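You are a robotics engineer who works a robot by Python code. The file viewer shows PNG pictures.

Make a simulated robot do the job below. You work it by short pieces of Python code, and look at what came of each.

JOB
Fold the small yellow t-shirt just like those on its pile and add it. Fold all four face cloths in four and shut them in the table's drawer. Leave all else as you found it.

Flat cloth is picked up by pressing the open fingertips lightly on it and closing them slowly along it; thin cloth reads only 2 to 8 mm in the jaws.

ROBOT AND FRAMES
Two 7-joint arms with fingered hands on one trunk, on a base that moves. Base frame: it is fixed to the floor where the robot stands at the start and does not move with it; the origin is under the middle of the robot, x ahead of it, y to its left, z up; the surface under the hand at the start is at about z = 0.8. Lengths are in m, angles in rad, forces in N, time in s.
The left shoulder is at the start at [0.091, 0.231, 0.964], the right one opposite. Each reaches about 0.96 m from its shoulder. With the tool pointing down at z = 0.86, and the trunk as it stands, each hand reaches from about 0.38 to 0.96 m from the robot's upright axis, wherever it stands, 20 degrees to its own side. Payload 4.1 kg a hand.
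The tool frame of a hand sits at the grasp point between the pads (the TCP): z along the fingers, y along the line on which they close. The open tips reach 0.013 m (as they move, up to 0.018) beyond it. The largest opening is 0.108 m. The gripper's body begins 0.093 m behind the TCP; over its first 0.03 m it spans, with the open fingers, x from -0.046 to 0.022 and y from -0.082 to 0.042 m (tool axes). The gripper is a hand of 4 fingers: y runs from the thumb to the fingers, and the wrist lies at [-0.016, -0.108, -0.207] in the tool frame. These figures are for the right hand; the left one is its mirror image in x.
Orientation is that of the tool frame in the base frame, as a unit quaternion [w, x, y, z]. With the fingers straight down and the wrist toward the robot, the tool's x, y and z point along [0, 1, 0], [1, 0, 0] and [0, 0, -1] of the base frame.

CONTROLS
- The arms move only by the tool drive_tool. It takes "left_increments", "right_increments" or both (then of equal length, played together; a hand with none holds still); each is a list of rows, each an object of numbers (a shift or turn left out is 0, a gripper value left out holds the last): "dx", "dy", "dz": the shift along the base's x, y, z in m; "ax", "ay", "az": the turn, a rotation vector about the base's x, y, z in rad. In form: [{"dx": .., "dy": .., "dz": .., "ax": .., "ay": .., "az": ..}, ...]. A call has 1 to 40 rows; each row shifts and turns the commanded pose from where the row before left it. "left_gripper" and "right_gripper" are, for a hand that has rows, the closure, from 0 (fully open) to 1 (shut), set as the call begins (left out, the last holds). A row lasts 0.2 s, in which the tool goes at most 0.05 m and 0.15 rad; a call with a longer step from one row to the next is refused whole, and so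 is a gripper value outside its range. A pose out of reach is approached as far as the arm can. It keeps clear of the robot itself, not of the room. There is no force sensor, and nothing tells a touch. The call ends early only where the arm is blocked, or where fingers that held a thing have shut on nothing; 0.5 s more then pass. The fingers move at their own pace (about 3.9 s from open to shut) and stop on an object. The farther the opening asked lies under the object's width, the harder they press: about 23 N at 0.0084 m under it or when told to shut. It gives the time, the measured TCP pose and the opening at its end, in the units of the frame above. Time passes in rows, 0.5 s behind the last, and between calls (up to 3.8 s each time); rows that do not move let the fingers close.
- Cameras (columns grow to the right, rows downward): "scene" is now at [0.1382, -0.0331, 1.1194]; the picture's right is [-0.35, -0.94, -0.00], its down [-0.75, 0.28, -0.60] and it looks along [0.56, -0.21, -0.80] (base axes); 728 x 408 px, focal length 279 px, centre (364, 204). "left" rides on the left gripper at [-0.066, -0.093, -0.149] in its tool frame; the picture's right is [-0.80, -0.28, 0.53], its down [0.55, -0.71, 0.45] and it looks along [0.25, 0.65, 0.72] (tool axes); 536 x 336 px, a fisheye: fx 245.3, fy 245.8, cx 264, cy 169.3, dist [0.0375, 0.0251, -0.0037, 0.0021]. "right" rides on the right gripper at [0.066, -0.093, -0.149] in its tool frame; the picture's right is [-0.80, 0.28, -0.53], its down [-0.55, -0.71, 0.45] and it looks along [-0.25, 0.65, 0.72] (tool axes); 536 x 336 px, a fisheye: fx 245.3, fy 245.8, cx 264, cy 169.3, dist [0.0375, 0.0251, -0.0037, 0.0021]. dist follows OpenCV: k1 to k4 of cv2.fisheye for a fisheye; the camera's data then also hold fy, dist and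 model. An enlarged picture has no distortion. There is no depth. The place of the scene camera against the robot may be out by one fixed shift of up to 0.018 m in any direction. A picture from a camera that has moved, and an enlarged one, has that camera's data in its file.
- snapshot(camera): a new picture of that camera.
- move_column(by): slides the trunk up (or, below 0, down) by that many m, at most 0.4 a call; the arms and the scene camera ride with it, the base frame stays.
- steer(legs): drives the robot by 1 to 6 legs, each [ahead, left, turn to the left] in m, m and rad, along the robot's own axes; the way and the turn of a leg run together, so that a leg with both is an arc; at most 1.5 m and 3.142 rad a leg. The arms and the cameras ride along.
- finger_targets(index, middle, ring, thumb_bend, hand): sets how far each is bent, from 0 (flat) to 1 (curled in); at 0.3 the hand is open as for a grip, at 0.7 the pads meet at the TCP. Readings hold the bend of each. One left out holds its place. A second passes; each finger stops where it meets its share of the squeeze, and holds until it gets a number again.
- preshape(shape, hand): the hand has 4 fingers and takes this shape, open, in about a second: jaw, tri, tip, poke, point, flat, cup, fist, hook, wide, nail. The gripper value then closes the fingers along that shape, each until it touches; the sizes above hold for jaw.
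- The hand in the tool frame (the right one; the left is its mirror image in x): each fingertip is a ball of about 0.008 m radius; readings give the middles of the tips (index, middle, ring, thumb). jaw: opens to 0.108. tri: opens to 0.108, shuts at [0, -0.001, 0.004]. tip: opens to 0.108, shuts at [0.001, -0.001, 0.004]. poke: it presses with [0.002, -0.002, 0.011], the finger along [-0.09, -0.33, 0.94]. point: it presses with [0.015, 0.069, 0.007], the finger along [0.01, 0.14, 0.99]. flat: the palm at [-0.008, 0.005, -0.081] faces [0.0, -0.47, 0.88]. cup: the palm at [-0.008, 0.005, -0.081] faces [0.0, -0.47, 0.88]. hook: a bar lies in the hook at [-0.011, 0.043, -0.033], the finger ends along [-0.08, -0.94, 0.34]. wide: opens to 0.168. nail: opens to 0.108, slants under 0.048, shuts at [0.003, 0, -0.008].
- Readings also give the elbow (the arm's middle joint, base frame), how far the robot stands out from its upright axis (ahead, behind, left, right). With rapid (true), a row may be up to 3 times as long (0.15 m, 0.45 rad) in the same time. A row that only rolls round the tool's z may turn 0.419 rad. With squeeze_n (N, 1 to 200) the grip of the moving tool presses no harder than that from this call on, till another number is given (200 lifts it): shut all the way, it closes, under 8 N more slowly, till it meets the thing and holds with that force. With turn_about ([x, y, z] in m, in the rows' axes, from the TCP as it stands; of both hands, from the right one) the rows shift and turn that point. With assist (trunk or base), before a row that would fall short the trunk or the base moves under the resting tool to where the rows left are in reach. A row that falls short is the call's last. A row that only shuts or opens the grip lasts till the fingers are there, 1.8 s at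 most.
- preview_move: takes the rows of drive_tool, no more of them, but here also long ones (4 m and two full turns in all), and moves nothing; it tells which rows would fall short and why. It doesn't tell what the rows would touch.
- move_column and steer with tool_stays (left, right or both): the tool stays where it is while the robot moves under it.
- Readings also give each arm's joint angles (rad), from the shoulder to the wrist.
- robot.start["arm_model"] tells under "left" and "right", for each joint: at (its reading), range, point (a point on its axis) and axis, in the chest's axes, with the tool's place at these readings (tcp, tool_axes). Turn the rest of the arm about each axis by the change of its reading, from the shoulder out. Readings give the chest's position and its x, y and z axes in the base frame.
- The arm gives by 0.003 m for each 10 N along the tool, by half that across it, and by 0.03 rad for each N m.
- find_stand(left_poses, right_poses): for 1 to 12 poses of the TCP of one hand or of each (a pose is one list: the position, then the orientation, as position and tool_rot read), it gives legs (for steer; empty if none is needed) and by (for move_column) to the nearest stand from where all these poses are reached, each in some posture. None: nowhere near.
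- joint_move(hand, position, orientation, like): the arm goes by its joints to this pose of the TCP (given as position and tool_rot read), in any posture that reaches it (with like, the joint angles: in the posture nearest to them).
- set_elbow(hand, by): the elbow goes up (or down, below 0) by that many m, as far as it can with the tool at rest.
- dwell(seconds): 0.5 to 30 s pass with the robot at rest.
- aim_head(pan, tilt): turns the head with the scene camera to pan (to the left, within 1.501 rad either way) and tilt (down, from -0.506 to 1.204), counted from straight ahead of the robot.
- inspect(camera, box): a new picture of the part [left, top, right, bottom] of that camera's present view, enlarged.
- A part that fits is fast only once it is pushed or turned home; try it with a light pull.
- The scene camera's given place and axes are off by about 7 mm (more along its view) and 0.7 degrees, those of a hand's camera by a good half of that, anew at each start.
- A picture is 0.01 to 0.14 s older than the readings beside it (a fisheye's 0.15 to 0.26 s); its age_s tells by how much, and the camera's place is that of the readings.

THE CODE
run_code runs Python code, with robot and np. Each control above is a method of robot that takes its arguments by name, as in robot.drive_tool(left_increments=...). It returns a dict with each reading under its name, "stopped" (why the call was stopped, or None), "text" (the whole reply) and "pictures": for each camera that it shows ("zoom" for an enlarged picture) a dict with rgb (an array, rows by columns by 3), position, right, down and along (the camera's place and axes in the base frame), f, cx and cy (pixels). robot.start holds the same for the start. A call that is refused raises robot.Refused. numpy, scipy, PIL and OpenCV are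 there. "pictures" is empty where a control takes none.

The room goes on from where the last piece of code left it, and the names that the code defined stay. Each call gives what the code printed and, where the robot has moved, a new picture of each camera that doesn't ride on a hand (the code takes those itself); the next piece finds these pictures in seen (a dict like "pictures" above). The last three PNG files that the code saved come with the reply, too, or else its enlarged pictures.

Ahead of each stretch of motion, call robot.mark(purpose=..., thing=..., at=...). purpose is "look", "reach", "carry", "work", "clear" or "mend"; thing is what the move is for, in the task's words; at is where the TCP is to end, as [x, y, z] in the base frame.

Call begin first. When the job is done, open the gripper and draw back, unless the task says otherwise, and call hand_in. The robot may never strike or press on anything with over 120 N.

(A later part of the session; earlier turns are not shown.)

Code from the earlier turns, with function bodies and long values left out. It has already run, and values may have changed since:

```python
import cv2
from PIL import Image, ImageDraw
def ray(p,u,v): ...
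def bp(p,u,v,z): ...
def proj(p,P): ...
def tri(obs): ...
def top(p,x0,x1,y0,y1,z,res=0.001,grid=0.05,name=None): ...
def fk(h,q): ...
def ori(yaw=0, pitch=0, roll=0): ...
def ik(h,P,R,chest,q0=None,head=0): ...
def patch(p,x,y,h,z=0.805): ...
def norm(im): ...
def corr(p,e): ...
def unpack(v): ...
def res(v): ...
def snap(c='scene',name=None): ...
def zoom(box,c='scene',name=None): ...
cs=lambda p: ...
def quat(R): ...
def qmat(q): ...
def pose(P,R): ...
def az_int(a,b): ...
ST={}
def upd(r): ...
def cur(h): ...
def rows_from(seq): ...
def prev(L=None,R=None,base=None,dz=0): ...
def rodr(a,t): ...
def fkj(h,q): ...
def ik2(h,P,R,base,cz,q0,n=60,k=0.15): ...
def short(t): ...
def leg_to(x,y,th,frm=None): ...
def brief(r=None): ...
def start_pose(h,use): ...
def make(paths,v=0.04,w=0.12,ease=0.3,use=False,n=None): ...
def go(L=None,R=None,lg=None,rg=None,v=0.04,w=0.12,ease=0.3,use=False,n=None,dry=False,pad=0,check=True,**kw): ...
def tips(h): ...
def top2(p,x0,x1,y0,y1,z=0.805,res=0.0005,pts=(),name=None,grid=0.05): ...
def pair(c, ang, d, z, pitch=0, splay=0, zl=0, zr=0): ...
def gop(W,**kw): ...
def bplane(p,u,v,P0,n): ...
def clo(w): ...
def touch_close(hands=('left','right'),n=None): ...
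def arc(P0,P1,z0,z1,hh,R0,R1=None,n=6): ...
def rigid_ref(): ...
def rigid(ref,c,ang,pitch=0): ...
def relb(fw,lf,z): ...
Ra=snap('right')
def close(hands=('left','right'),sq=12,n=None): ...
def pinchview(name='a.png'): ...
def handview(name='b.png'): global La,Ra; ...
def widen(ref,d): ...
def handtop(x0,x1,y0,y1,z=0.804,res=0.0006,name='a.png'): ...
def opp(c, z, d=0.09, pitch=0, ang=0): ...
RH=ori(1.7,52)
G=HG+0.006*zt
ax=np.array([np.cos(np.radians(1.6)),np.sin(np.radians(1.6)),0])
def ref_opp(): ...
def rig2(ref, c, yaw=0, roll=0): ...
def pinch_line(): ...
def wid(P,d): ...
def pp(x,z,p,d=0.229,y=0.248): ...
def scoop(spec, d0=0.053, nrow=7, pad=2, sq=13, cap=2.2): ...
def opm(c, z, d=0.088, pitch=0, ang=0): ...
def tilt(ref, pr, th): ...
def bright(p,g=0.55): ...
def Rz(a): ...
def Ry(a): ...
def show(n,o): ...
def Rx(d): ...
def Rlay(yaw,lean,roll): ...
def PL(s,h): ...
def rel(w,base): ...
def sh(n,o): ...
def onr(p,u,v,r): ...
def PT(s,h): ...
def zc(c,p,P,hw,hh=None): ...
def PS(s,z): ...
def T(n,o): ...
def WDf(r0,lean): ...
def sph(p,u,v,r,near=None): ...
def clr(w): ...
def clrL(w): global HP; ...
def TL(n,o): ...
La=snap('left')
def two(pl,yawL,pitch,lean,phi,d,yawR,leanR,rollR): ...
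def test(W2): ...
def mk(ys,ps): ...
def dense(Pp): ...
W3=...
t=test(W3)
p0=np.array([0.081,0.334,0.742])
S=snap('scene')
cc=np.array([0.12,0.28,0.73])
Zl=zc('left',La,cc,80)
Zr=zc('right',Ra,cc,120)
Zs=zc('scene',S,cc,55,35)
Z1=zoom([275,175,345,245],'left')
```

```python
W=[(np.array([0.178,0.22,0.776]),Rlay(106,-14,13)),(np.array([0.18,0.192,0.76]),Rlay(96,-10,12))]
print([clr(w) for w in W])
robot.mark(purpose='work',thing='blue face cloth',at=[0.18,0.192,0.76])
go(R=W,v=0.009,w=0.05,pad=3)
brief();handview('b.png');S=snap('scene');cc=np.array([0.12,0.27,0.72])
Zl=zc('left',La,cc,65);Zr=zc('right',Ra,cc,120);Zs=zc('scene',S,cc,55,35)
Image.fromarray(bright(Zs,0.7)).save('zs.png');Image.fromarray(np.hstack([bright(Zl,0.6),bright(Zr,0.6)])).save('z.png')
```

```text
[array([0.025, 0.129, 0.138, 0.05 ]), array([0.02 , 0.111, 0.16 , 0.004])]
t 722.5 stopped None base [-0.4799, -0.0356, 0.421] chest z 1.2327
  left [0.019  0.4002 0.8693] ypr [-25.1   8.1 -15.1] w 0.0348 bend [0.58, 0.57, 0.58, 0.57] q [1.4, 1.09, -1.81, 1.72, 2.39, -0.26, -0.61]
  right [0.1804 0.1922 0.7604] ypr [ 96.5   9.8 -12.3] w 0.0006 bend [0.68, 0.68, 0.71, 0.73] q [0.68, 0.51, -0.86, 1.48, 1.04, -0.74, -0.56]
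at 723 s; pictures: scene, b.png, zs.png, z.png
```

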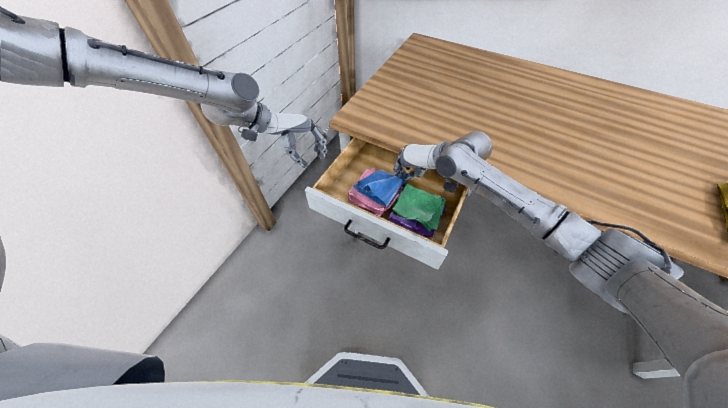

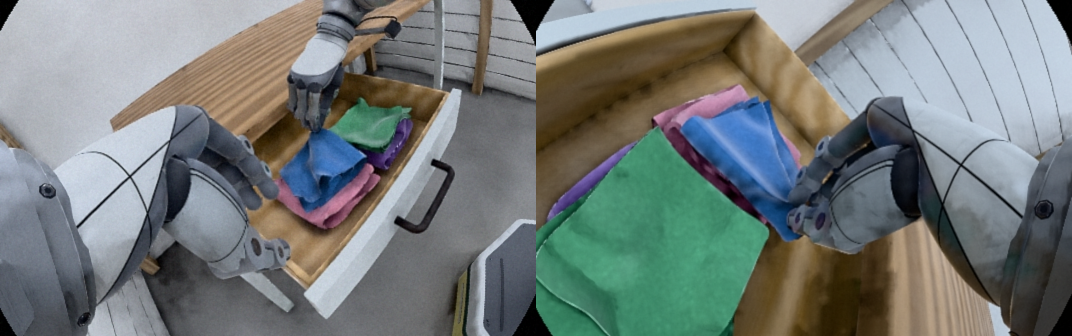

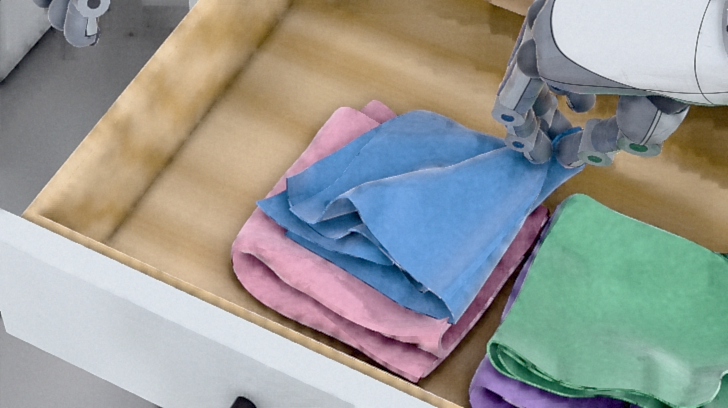

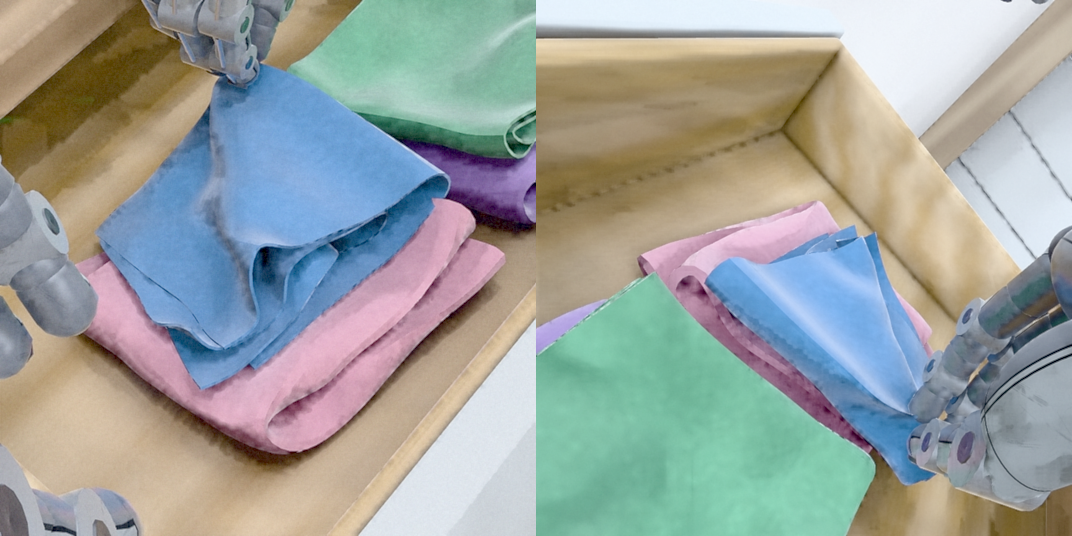

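```python
Zl=zoom([272,122,382,232],'left');Zs=zoom([343,162,413,215],'scene')
Image.fromarray(bright(Zl,0.6)).save('z.png');Image.fromarray(bright(Zs,0.6)).save('zs.png')
```

```text
at 723 s; pictures: z.png, zs.png
```

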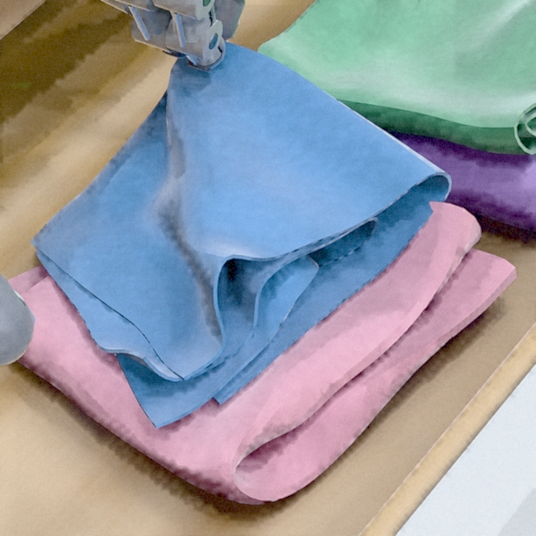

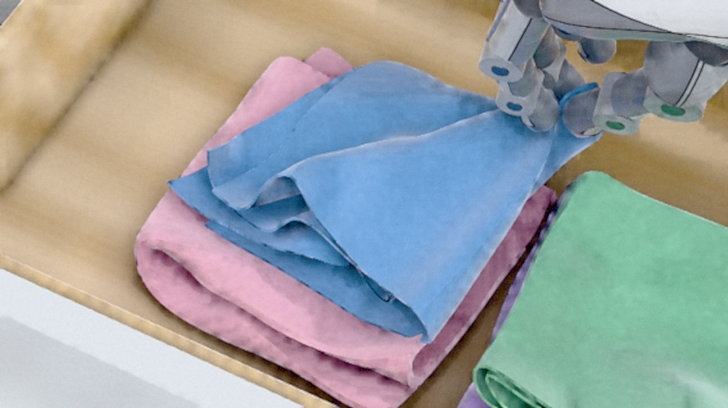

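```python
cD=T('D',[(Zl,178,380),(Zs,211,192)]);cC=T('C',[(Zl,106,350),(Zs,208,151)]);cB=T('B',[(Zl,158,428),(Zs,168,183)]);cA=T('A',[(Zl,220,404),(Zs,205,225)])
T('outer',[(Zl,450,185),(Zs,427,343)]);T('ridge',[(Zl,222,258),(Zs,285,175)]);T('inner',[(Zl,376,221),(Zs,388,298)]);T('tube',[(Zl,33,243),(Zs,372,63)])
T('pink apex',[(Zl,235,470),(Zs,150,245)]);T('pink bottom nr',[(Zl,516,268),(Zs,385,420)])
for n,a in dict(D=cD,C=cC,B=cB,A=cA).items(): print(n,[round(float(np.linalg.norm((a-b)[:2])),3) for b in(cD,cC,cB,cA)])
Image.fromarray(np.hstack([top2(Zl,0.03,0.23,0.16,0.36,z=0.718),top2(Zs,0.03,0.23,0.16,0.36,z=0.718)])).save('a.png')
```

```text
D [0.1039 0.3084 0.7142] [array([2.3, 2.3]), array([ 1.2, -2.6])]
C [0.1213 0.3181 0.7234] [array([12.7, 11.7]), array([  5.2, -13.6])]
B [0.0983 0.3261 0.7133] [array([-0.2, -0.3]), array([-0.1,  0. ])]
A [0.0913 0.3043 0.7074] [array([ 0.1, -0. ]), array([ 0. , -0.2])]
outer [0.0762 0.1953 0.7231] [array([2.1, 1.9]), array([ 1.2, -2.3])]
ridge [0.1055 0.2751 0.7445] [array([2.4, 2.2]), array([ 1.1, -2.7])]
inner [0.0893 0.2191 0.7198] [array([1.6, 1.5]), array([ 0.9, -1.9])]
tube [0.2066 0.2885 0.7052] [array([2.6, 2.1]), array([ 0.9, -3.3])]
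pink apex [0.0728 0.3196 0.7044] [array([-0.6, -0.8]), array([-0.4,  0.5])]
pink bottom nr [0.0508 0.1988 0.6987] [array([0.8, 0.7]), array([ 0.5, -1. ])]
D [0.0, 0.02, 0.019, 0.013]
C [0.02, 0.0, 0.024, 0.033]
B [0.019, 0.024, 0.0, 0.023]
A [0.013, 0.033, 0.023, 0.0]
at 723 s; pictures: a.png
```

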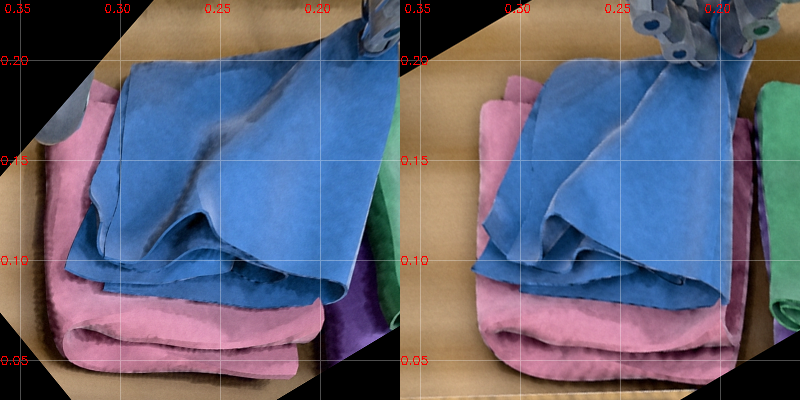

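```python
p0=np.array([0.181,0.197,0.757])
robot.mark(purpose='clear',thing='blue face cloth',at=[0.08,0.02,0.93])
go(R=[(p0,Rlay(94,-6,13))],rg=clo(0.032),n=7)
go(R=[(p0+[-0.002,-0.004,0.035],Rlay(92,-4,13)),(np.array([0.15,0.13,0.86]),Rlay(80,-2,10)),(np.array([0.08,0.02,0.93]),Rlay(60,0,4))],v=0.018,w=0.08,use=True,pad=2)
brief();handview('b.png');S=snap('scene');cc=np.array([0.135,0.255,0.72])
Zl=zc('left',La,cc,58);Zr=zc('right',Ra,cc,65);Zs=zc('scene',S,cc,42,27)
Image.fromarray(bright(Zs,0.7)).save('zs.png');Image.fromarray(np.hstack([bright(Zl,0.6),bright(Zr,0.6)])).save('z.png')
```

```text
t 729.2 stopped None base [-0.4799, -0.0356, 0.421] chest z 1.2327
  left [0.0192 0.3998 0.8694] ypr [-25.1   8.1 -15.1] w 0.0348 bend [0.58, 0.57, 0.58, 0.57] q [1.4, 1.09, -1.81, 1.72, 2.39, -0.26, -0.61]
  right [0.0791 0.0205 0.9297] ypr [59.8 -0.  -3.9] w 0.0336 bend [0.58, 0.58, 0.58, 0.57] q [0.44, 0.77, -0.59, 2.36, 0.64, -1.48, 0.47]
at 729 s; pictures: scene, b.png, zs.png, z.png
```

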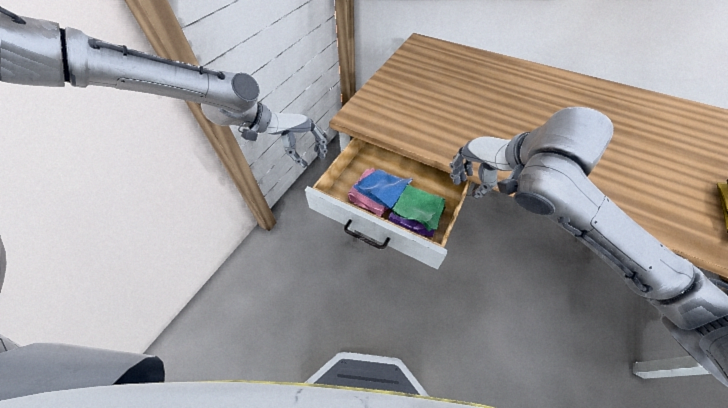

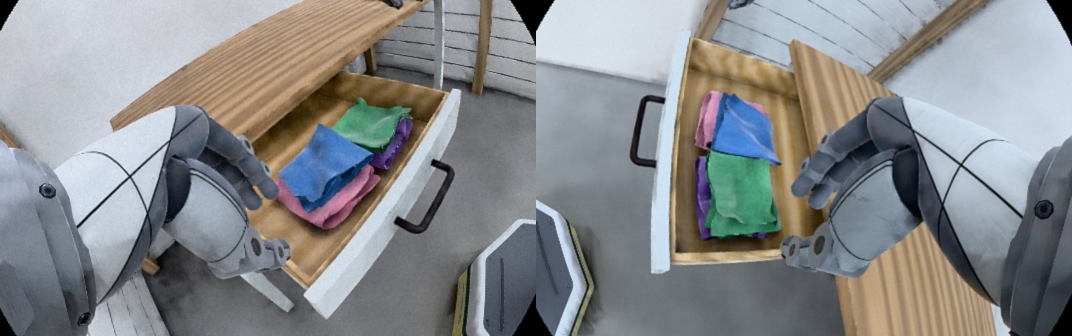

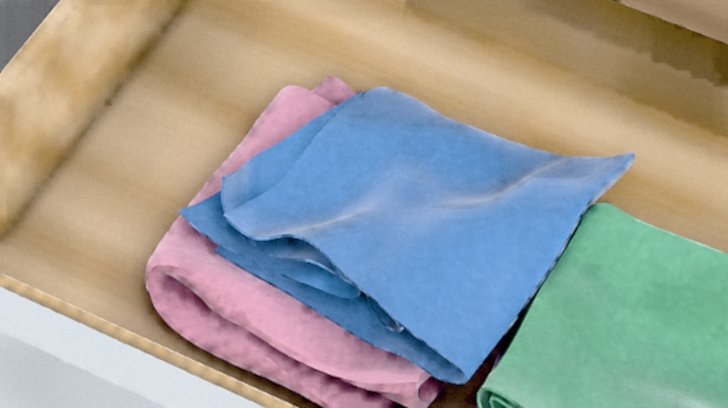

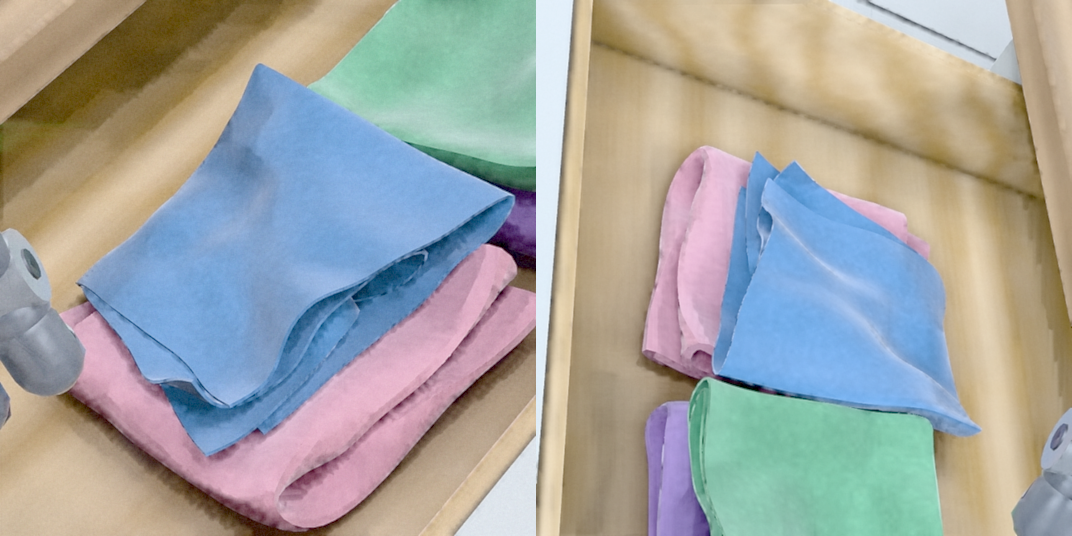

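```python
cD=T('D',[(Zl,229,407),(Zs,224,214),(Zr,232,179)]);cC=T('C',[(Zl,152,380),(Zs,223,178),(Zr,259,161)]);cB=T('B',[(Zl,207,457),(Zs,180,211),(Zr,222,151)]);cA=T('A',[(Zl,264,434),(Zs,215,251),(Zr,206,187)])
T('apex',[(Zl,259,64),(Zs,634,154),(Zr,446,432)]);T('outer',[(Zl,514,197),(Zs,462,384),(Zr,180,372)]);T('ridge',[(Zl,310,308),(Zs,292,236)]);T('tube',[(Zl,77,283),(Zs,378,87),(Zr,398,266)])
Zg=zoom([325,85,425,185],'left');Zg2=zoom([150,140,260,250],'right');Zg3=zoom([385,180,455,242],'scene')
Image.fromarray(np.hstack([bright(Zg,0.7),bright(Zg2,0.7)])).save('z.png');Image.fromarray(bright(Zg3,0.7)).save('zs.png')
Image.fromarray(np.hstack([top2(Ra,0.0,0.26,0.0,0.40,z=0.72,res=0.0007),top2(S,0.0,0.26,0.0,0.40,z=0.72,res=0.0007)])).save('a.png')
```

```text
D [0.099 0.308 0.724] [array([ 1.9, -4.4]), array([-7.7, -4.2]), array([-0.7,  5.4])]
C [0.1141 0.3182 0.7326] [array([21.6,  7. ]), array([ -9.5, -15.8]), array([6.5, 7. ])]
B [0.0937 0.3264 0.7212] [array([ 0.9, -5.9]), array([-8.2, -5.9]), array([-2.8,  6.2])]
A [0.0879 0.3056 0.7143] [array([ 1.3, -4.4]), array([-7.2, -6.1]), array([-2.5,  5.9])]
apex [0.2007 0.1713 0.7401] [array([ 0.2, -2.5]), array([-5.8, -5.1]), array([-2.4,  5.5])]
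outer [0.0721 0.1839 0.729 ] [array([ 3.3, -0.8]), array([-5.9, -8.6]), array([-2.6,  7. ])]
ridge [0.0933 0.2689 0.7387] [array([0.8, 0.6]), array([ 0.5, -0.9])]
tube [0.2022 0.2926 0.7122] [array([ 3.7, -3.8]), array([-10.6,  -5.9]), array([0.2, 6.5])]
at 729 s; pictures: z.png, zs.png, a.png
```

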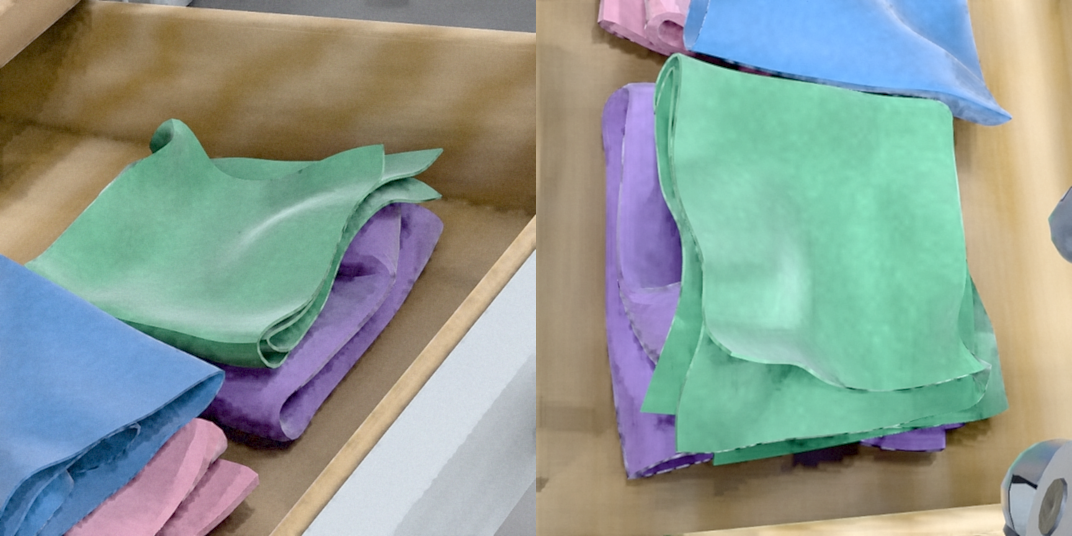

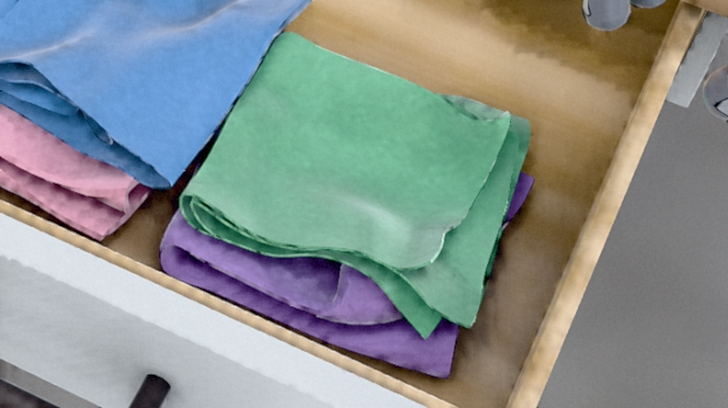

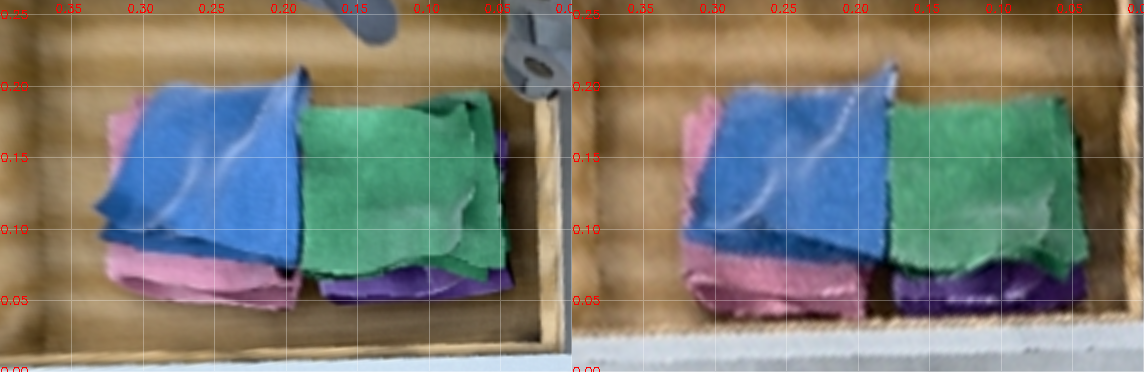

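```python
T('green curl',[(Zg,175,120),(Zg2,452,370),(Zg3,510,114)])
T('green hump',[(Zg,290,207),(Zg2,252,300),(Zg3,395,218)])
T('green top corner',[(Zg,383,145),(Zg3,432,262)])
Zh=zoom([375,150,470,245],'left');Zh2=zoom([85,85,140,175],'right');Zh3=zoom([335,212,400,255],'scene')
Image.fromarray(np.hstack([bright(Zh,0.7),bright(Zh2,0.7)])).save('z.png');Image.fromarray(bright(Zh3,0.7)).save('zs.png')
Gq=G-0.26*ax;print(Gq,proj(Zh,Gq),proj(Zh2,Gq),proj(Zh3,Gq))
```

```text
green curl [0.1745 0.0652 0.7424] [array([-3.3, -3.6]), array([-4.7,  8.1]), array([-5.7, -2.1])]
green hump [0.1055 0.0904 0.7304] [array([-3.6, -4.8]), array([-5.4, 11.1]), array([-8.5, -3.2])]
green top corner [0.0829 0.0629 0.7449] [array([-0.4, -0.3]), array([-0.1,  0.3])]
[-0.04767265  0.19688064  0.71830603] [311.40696266 246.58967284] [228.38567852 304.97906936] [338.81523563 256.49598229]
at 729 s; pictures: z.png, zs.png
```

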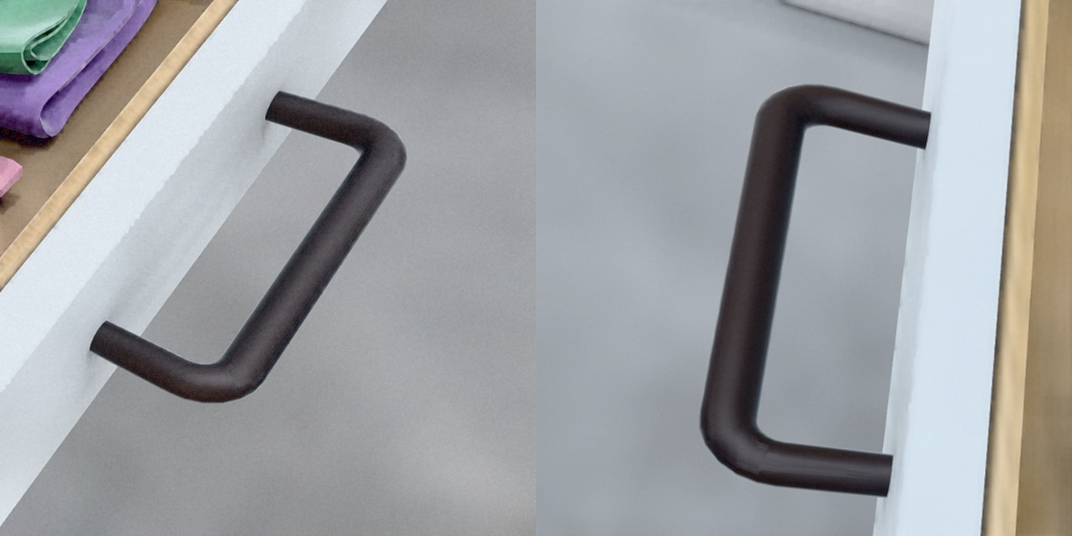

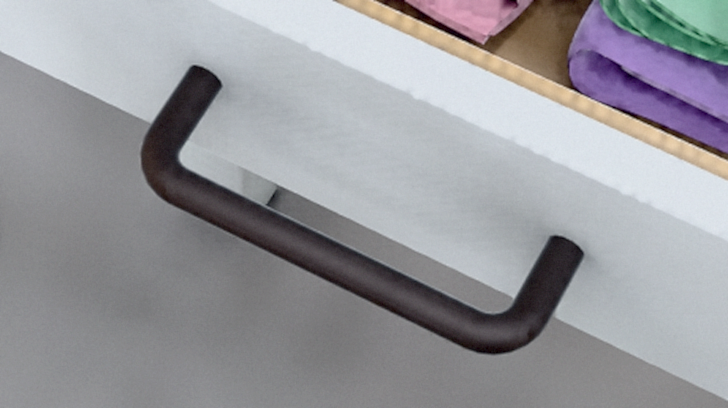

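```python
a=T('bar L',[(Zh,228,385),(Zh2,248,105),(Zh3,158,170)]);b=T('bar R',[(Zh,388,150),(Zh2,192,450),(Zh3,505,335)]);print((a+b)/2)
zt=RH[:,2]
WL=[(np.array([-0.07,0.34,0.85]),ori(-14,24,-8)),(Gq-0.085*zt+[0,0.012,0.012],ori(0,48,0)),(Gq-0.04*zt,RH)]
WR=[(np.array([0.07,-0.05,0.94]),ori(48,2,0)),(np.array([0.055,-0.12,0.95]),ori(36,4,0)),(np.array([0.05,-0.14,0.95]),ori(32,5,0))]
go(L=WL+[(Gq,RH),(G,RH)],R=WR+WR[-1:]*2,v=0.025,dry=True)
```

```text
bar L [-0.052   0.2594  0.7236] [array([ 1.9, -4.5]), array([-0.5,  9.3]), array([-10.3,  -5.6])]
bar R [-0.0482  0.1466  0.7212] [array([-0.4, -5.5]), array([ 0.7, 11.2]), array([-13.7,  -2.5])]
[-0.05011655  0.20299655  0.72240342]
29 rows: right hand would fall short: row 14, 15 (row 14: joint 3, 4 at its end (1 is at the shoulder); short by 0.011 m and 0.035 rad; another posture of the arm reaches the last pose; with assist the robot looks for a place from which th
at 729 s; pictures: scene
```

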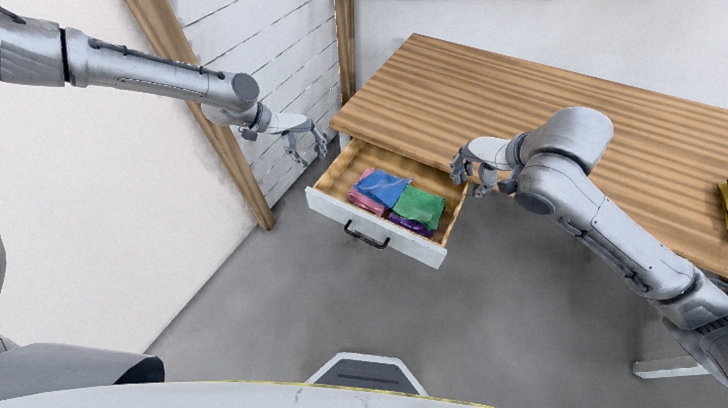

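```python
rp=cur('right')
robot.mark(purpose='reach',thing="table's drawer",at=[float(x) for x in Gq])
go(L=WL,R=[rp]*3,lg=clo(0.03),rg=0,v=0.022,w=0.09,pad=1);brief()
La=snap('left');Zl=zc('left',La,Gq,80);im=bright(Zl,0.7).copy()
for P in tips('left'):
    q=proj(Zl,P+0.04*zt);cv2.circle(im,(int(q[0]),int(q[1])),8,(255,0,0),2)
for P in(a,b): q=proj(Zl,P);cv2.circle(im,(int(q[0]),int(q[1])),5,(0,255,0),-1)
Image.fromarray(im).save('z.png')
```

```text
t 734.0 stopped None base [-0.4799, -0.0356, 0.421] chest z 1.2327
  left [-0.0793  0.1962  0.743 ] ypr [ 1.5 51.7  0.2] w 0.0309 bend [0.59, 0.59, 0.59, 0.58] q [0.77, 0.62, -1.94, 2.02, 2.08, 1.54, -1.17]
  right [0.0793 0.0198 0.9296] ypr [59.8 -0.  -3.8] w 0.1059 bend [0.31, 0.3, 0.3, 0.3] q [0.44, 0.77, -0.59, 2.36, 0.64, -1.48, 0.47]
at 734 s; pictures: scene, z.png
```

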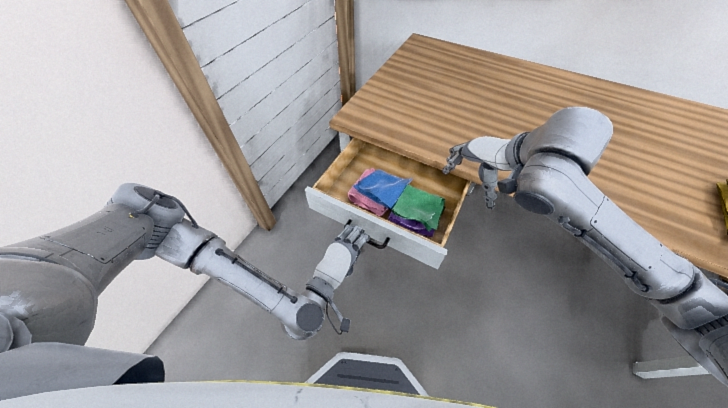

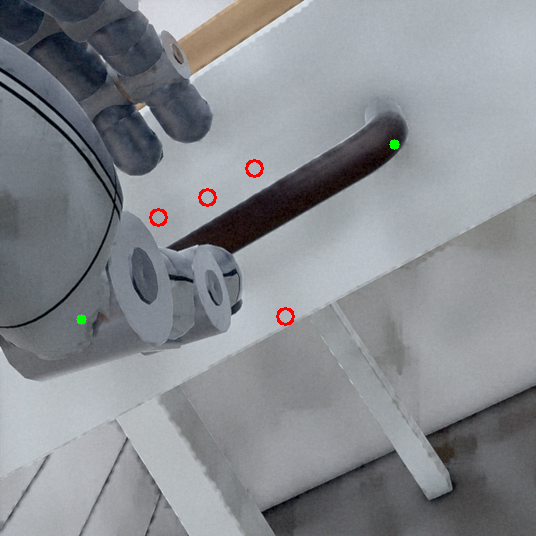

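```python
go(L=[(Gq,RH)],v=0.012)
close(['left'],sq=25);brief()
robot.mark(purpose='work',thing="table's drawer",at=[float(x) for x in G])
r_=go(L=[(G+0.0005*ax,RH)],v=0.012,ease=0.85,pad=2);brief()
S=snap('scene');Zs=zc('scene',S,np.array([0.24,0.2,0.75]),100,56);Image.fromarray(bright(Zs,0.7)).save('zs.png');handview('b.png')
```

```text
t 737.5 stopped None base [-0.4798, -0.0356, 0.421] chest z 1.2333
  left [-0.045   0.1982  0.716 ] ypr [ 2.5 52.  -0.9] w 0.0015 bend [0.71, 0.71, 0.7, 0.69] q [0.77, 0.56, -1.92, 1.86, 2.1, 1.49, -1.08]
  right [0.0801 0.0201 0.9293] ypr [60.  -0.  -3.8] w 0.1059 bend [0.31, 0.3, 0.3, 0.3] q [0.44, 0.77, -0.59, 2.36, 0.64, -1.48, 0.47]
STOPPED stopped in row 27 (left hand): the held thing left the tool; the commanded pose is now the measured one
t 743.7 stopped stopped in row 27 (left hand): the held thing left the tool; the commanded pose is now the measured one base [-0.4798, -0.0356, 0.421] chest z 1.2332
  left [0.1883 0.2031 0.7124] ypr [ 0.7 52.4  0.9] w 0.0042 bend [0.72, 0.73, 0.73, 0.66] q [0.94, 0.25, -1.73, 1.16, 2.25, 1.06, -0.85]
  right [0.0801 0.0195 0.9297] ypr [59.8 -0.  -3.8] w 0.1059 bend [0.31, 0.3, 0.3, 0.3] q [0.44, 0.77, -0.59, 2.36, 0.64, -1.48, 0.47]
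at 744 s; pictures: scene, zs.png, b.png
```

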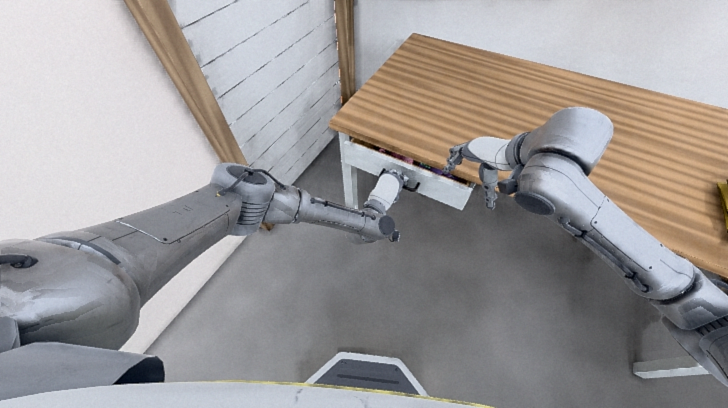

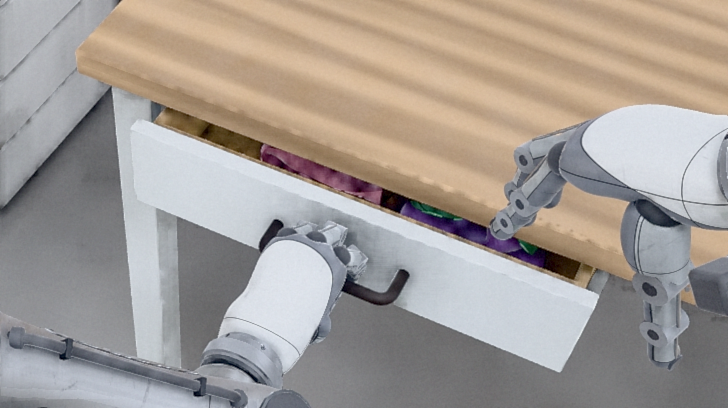

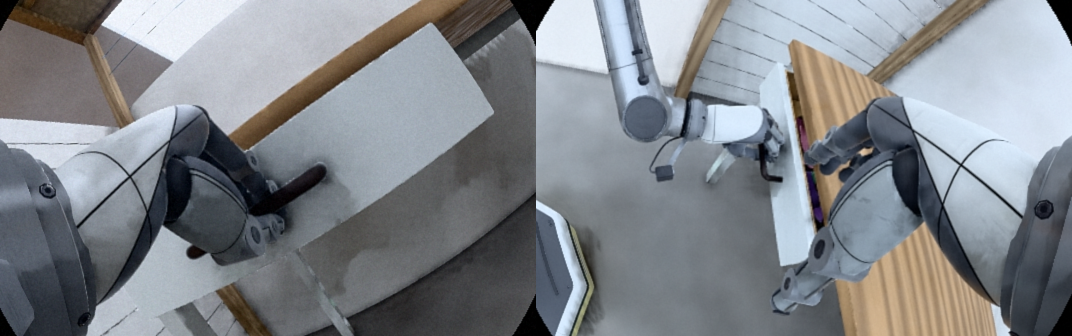

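```python
Zh=zoom([175,140,345,275],'left');Zh2=zoom([205,50,300,275],'right');Zh3=zoom([335,130,480,215],'scene')
Image.fromarray(np.hstack([bright(Zh,0.7),bright(Zh2,0.7)])).save('z.png');Image.fromarray(bright(Zh3,0.7)).save('zs.png');print(tips('left'),ST['left_bend'])
```

```text
[[0.19047738 0.19295185 0.71233626]
 [0.18921999 0.21373495 0.71158666]
 [0.18492194 0.23132576 0.71232825]
 [0.18523956 0.20096119 0.70834054]] [0.72, 0.73, 0.73, 0.66]
at 744 s; pictures: z.png, zs.png
```

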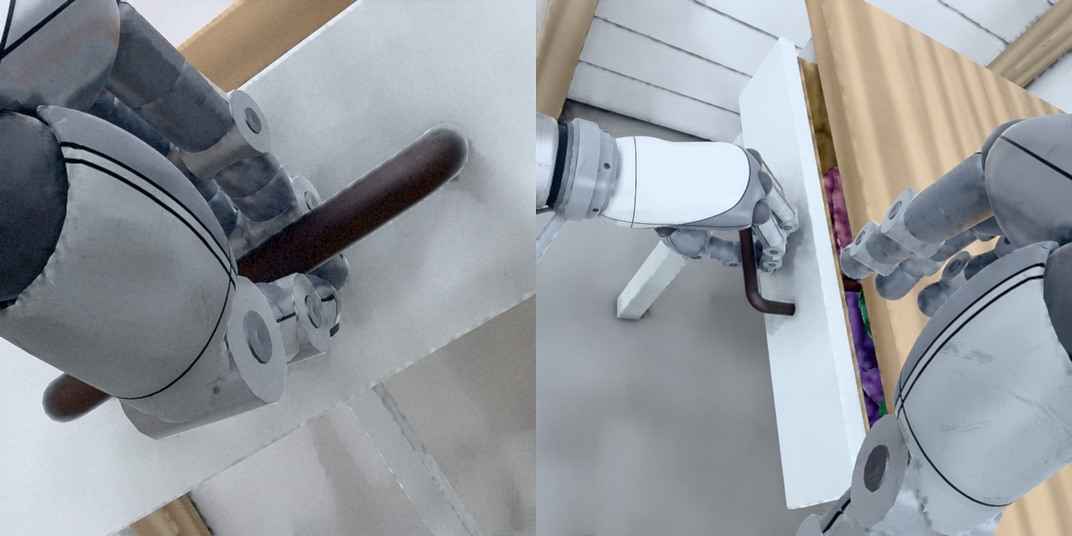

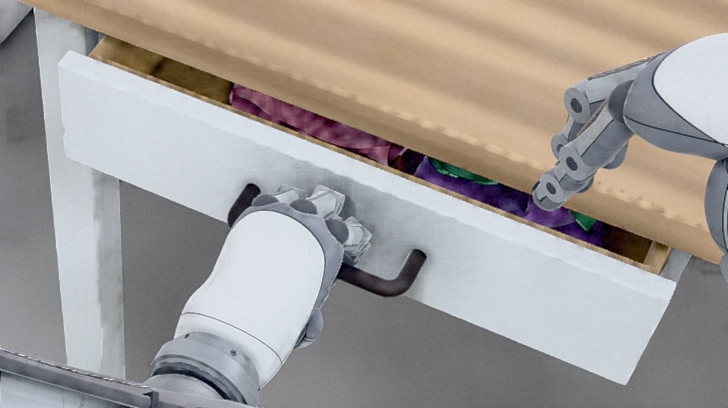

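```python
br=T('bar R',[(Zh,445,150),(Zh2,218,300),(Zh3,392,290)])
T('foot R',[(Zh2,259,310),(Zh3,420,255)])
T('panel left outer top',[(Zh2,244,37),(Zh3,58,66)])
T('panel right bottom',[(Zh2,251,508),(Zh3,626,384)])
print('bar moved',br-b)
```

```text
bar R [0.1714 0.1509 0.7248] [array([-6.4, -0.6]), array([-1.3,  3.7]), array([-1.7, -2.4])]
foot R [0.2038 0.1453 0.7313] [array([-3.1,  1.6]), array([ 0.4, -4.4])]
panel left outer top [0.1963 0.4148 0.7735] [array([-2.2,  0.7]), array([ 0.8, -3.2])]
panel right bottom [ 0.2041 -0.0034  0.6908] [array([-1.4,  2.9]), array([-2. , -3.1])]
bar moved [0.21957983 0.00428935 0.00357098]
at 744 s; pictures: none, as the robot has not moved
```

```python
p0=np.array([0.1883,0.2031,0.7135])
robot.mark(purpose='work',thing="table's drawer",at=[float(x) for x in p0+0.042*ax])
r_=go(L=[(p0+0.042*ax,RH)],v=0.005,ease=0.6,pad=2);brief();print('target',p0+0.042*ax)
Zh=zoom([175,140,345,275],'left');Zh2=zoom([205,50,300,275],'right');Zh3=zoom([335,130,480,215],'scene')
Image.fromarray(np.hstack([bright(Zh,0.7),bright(Zh2,0.7)])).save('z.png');Image.fromarray(bright(Zh3,0.7)).save('zs.png')
```

```text
t 746.8 stopped None base [-0.4799, -0.0356, 0.421] chest z 1.233
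  left [0.2281 0.2038 0.713 ] ypr [ 1.5 52.  -0. ] w 0.0021 bend [0.72, 0.72, 0.72, 0.67] q [0.95, 0.16, -1.69, 0.96, 2.23, 0.95, -0.78]
  right [0.0796 0.0198 0.9298] ypr [59.8 -0.  -3.8] w 0.1059 bend [0.31, 0.3, 0.3, 0.3] q [0.44, 0.77, -0.59, 2.36, 0.64, -1.48, 0.47]
target [0.23028362 0.20427271 0.7135    ]
at 747 s; pictures: scene, z.png, zs.png
```

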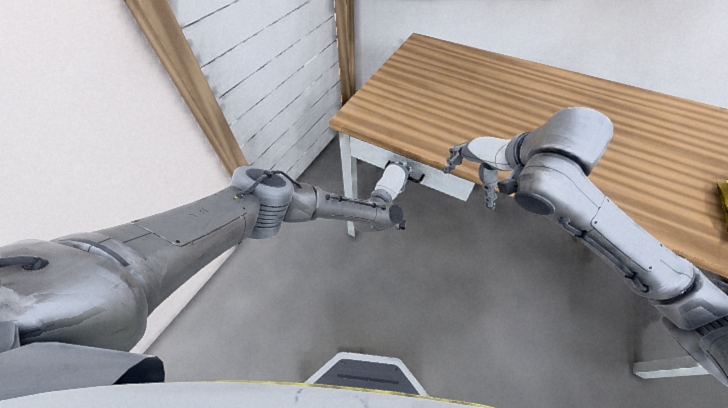

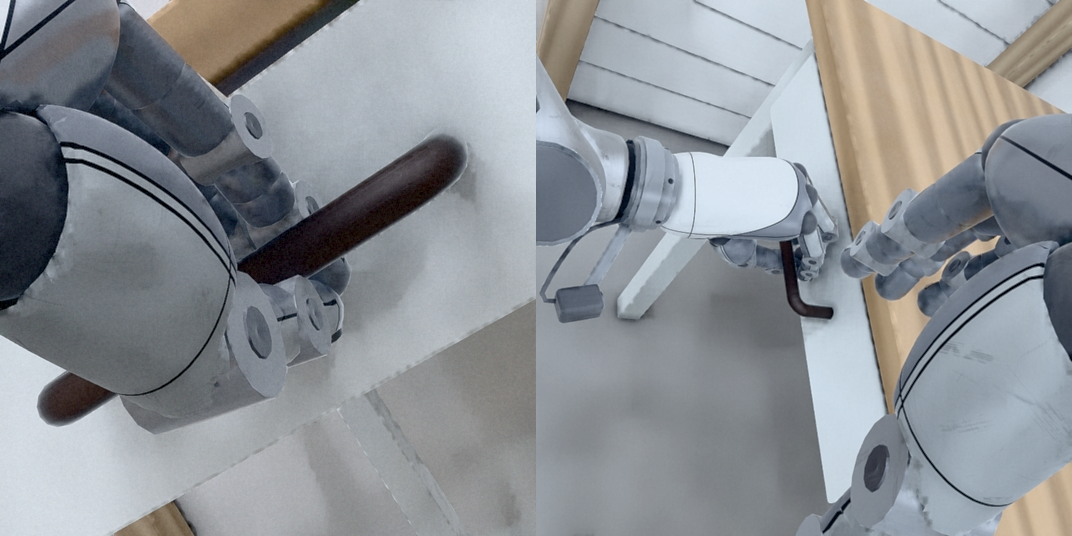

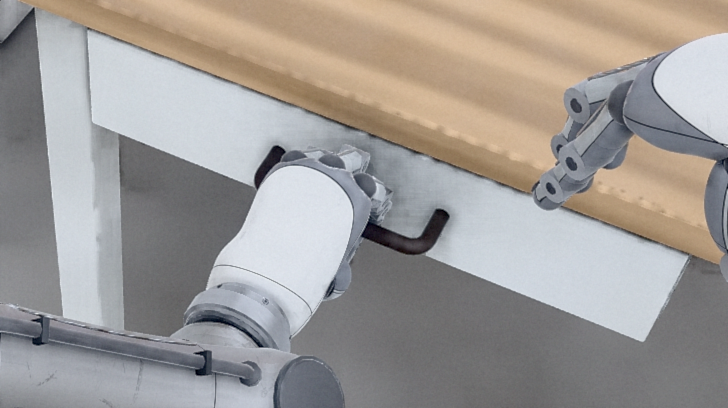

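```python
br2=T('bar R',[(Zh,442,158),(Zh2,264,305),(Zh3,415,247)])
T('foot R',[(Zh2,297,313),(Zh3,443,214)])
T('panel right bottom',[(Zh2,292,503),(Zh3,642,342)])
print('travel',(br2-b)@ax)
```

```text
bar R [0.2136 0.1531 0.7244] [array([-3.4, -0.7]), array([-3.1,  3.1]), array([-0.5, -4.7])]
foot R [0.2375 0.1449 0.7378] [array([-3.1,  1.2]), array([ 1. , -4.2])]
panel right bottom [ 0.2486 -0.002   0.682 ] [array([-1.6,  2.4]), array([-1.4, -3.1])]
travel 0.2618852473080793
at 747 s; pictures: none, as the robot has not moved
```

```python
pb=G-0.11*zt+np.array([-0.06,0.04,0.03])
robot.mark(purpose='clear',thing="table's drawer",at=[float(x) for x in pb])
pl,Rl=cur('left')
go(L=[(G+[0.001,0,-0.001],RH)],lg=clo(0.032),n=7,ease=0.9,pad=1)
print(ST['left_grip_width'],ST['left_position'])
if ST['left_grip_width']>0.026:
    go(L=[(G-0.045*zt,RH)],v=0.012,ease=0.3,use=True)
    go(L=[(G-0.09*zt+[-0.01,0.005,0.0],RH),(pb,ori(0,45))],lg=0,v=0.012,use=True,pad=3)
brief();handview('b.png');S=snap('scene')
Zh2=zoom([205,50,300,275],'right');Zh3=zoom([335,130,480,215],'scene');Zh=zc('left',La,np.array([0.21,0.21,0.722]),110)
Image.fromarray(np.hstack([bright(Zh,0.7),bright(Zh2,0.7)])).save('z.png');Image.fromarray(bright(Zh3,0.7)).save('zs.png')
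```

```text
0.0351 [0.2148, 0.203, 0.7215]
t 754.7 stopped None base [-0.4799, -0.0356, 0.421] chest z 1.2331
  left [0.0684 0.2418 0.8198] ypr [ 0.6 45.   0. ] w 0.1053 bend [0.3, 0.3, 0.3, 0.31] q [1.08, 0.69, -1.75, 1.95, 2.53, 1.22, -1.14]
  right [0.0796 0.0198 0.9295] ypr [59.8 -0.  -3.8] w 0.1059 bend [0.31, 0.3, 0.3, 0.3] q [0.44, 0.77, -0.59, 2.36, 0.64, -1.48, 0.47]
at 755 s; pictures: scene, b.png, z.png, zs.png
```

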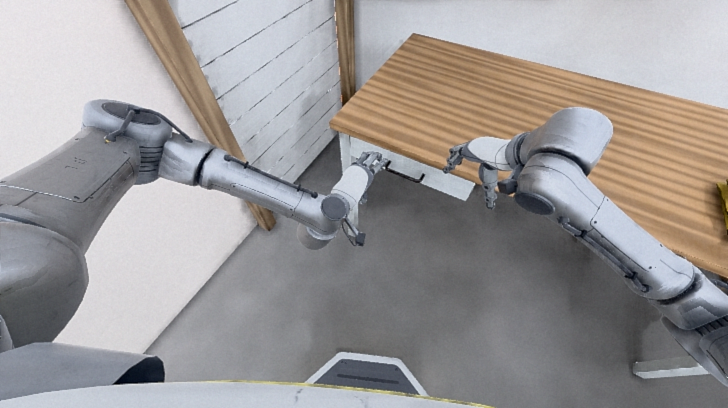

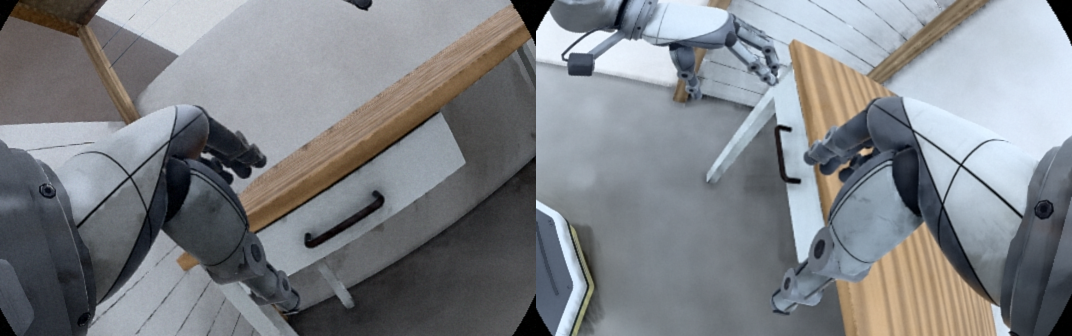

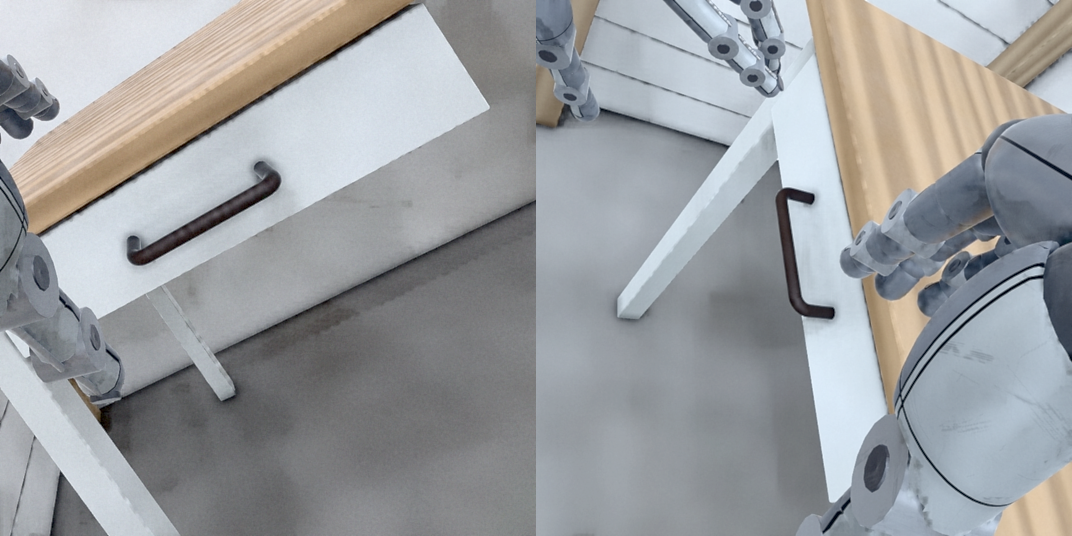

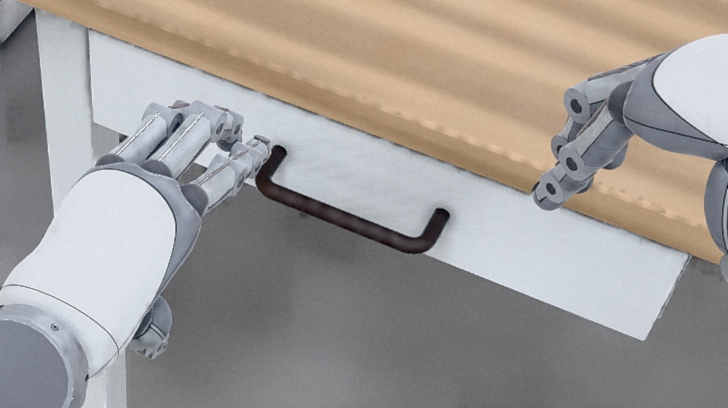

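Request:
hand_in()

```text
Handed in.
```

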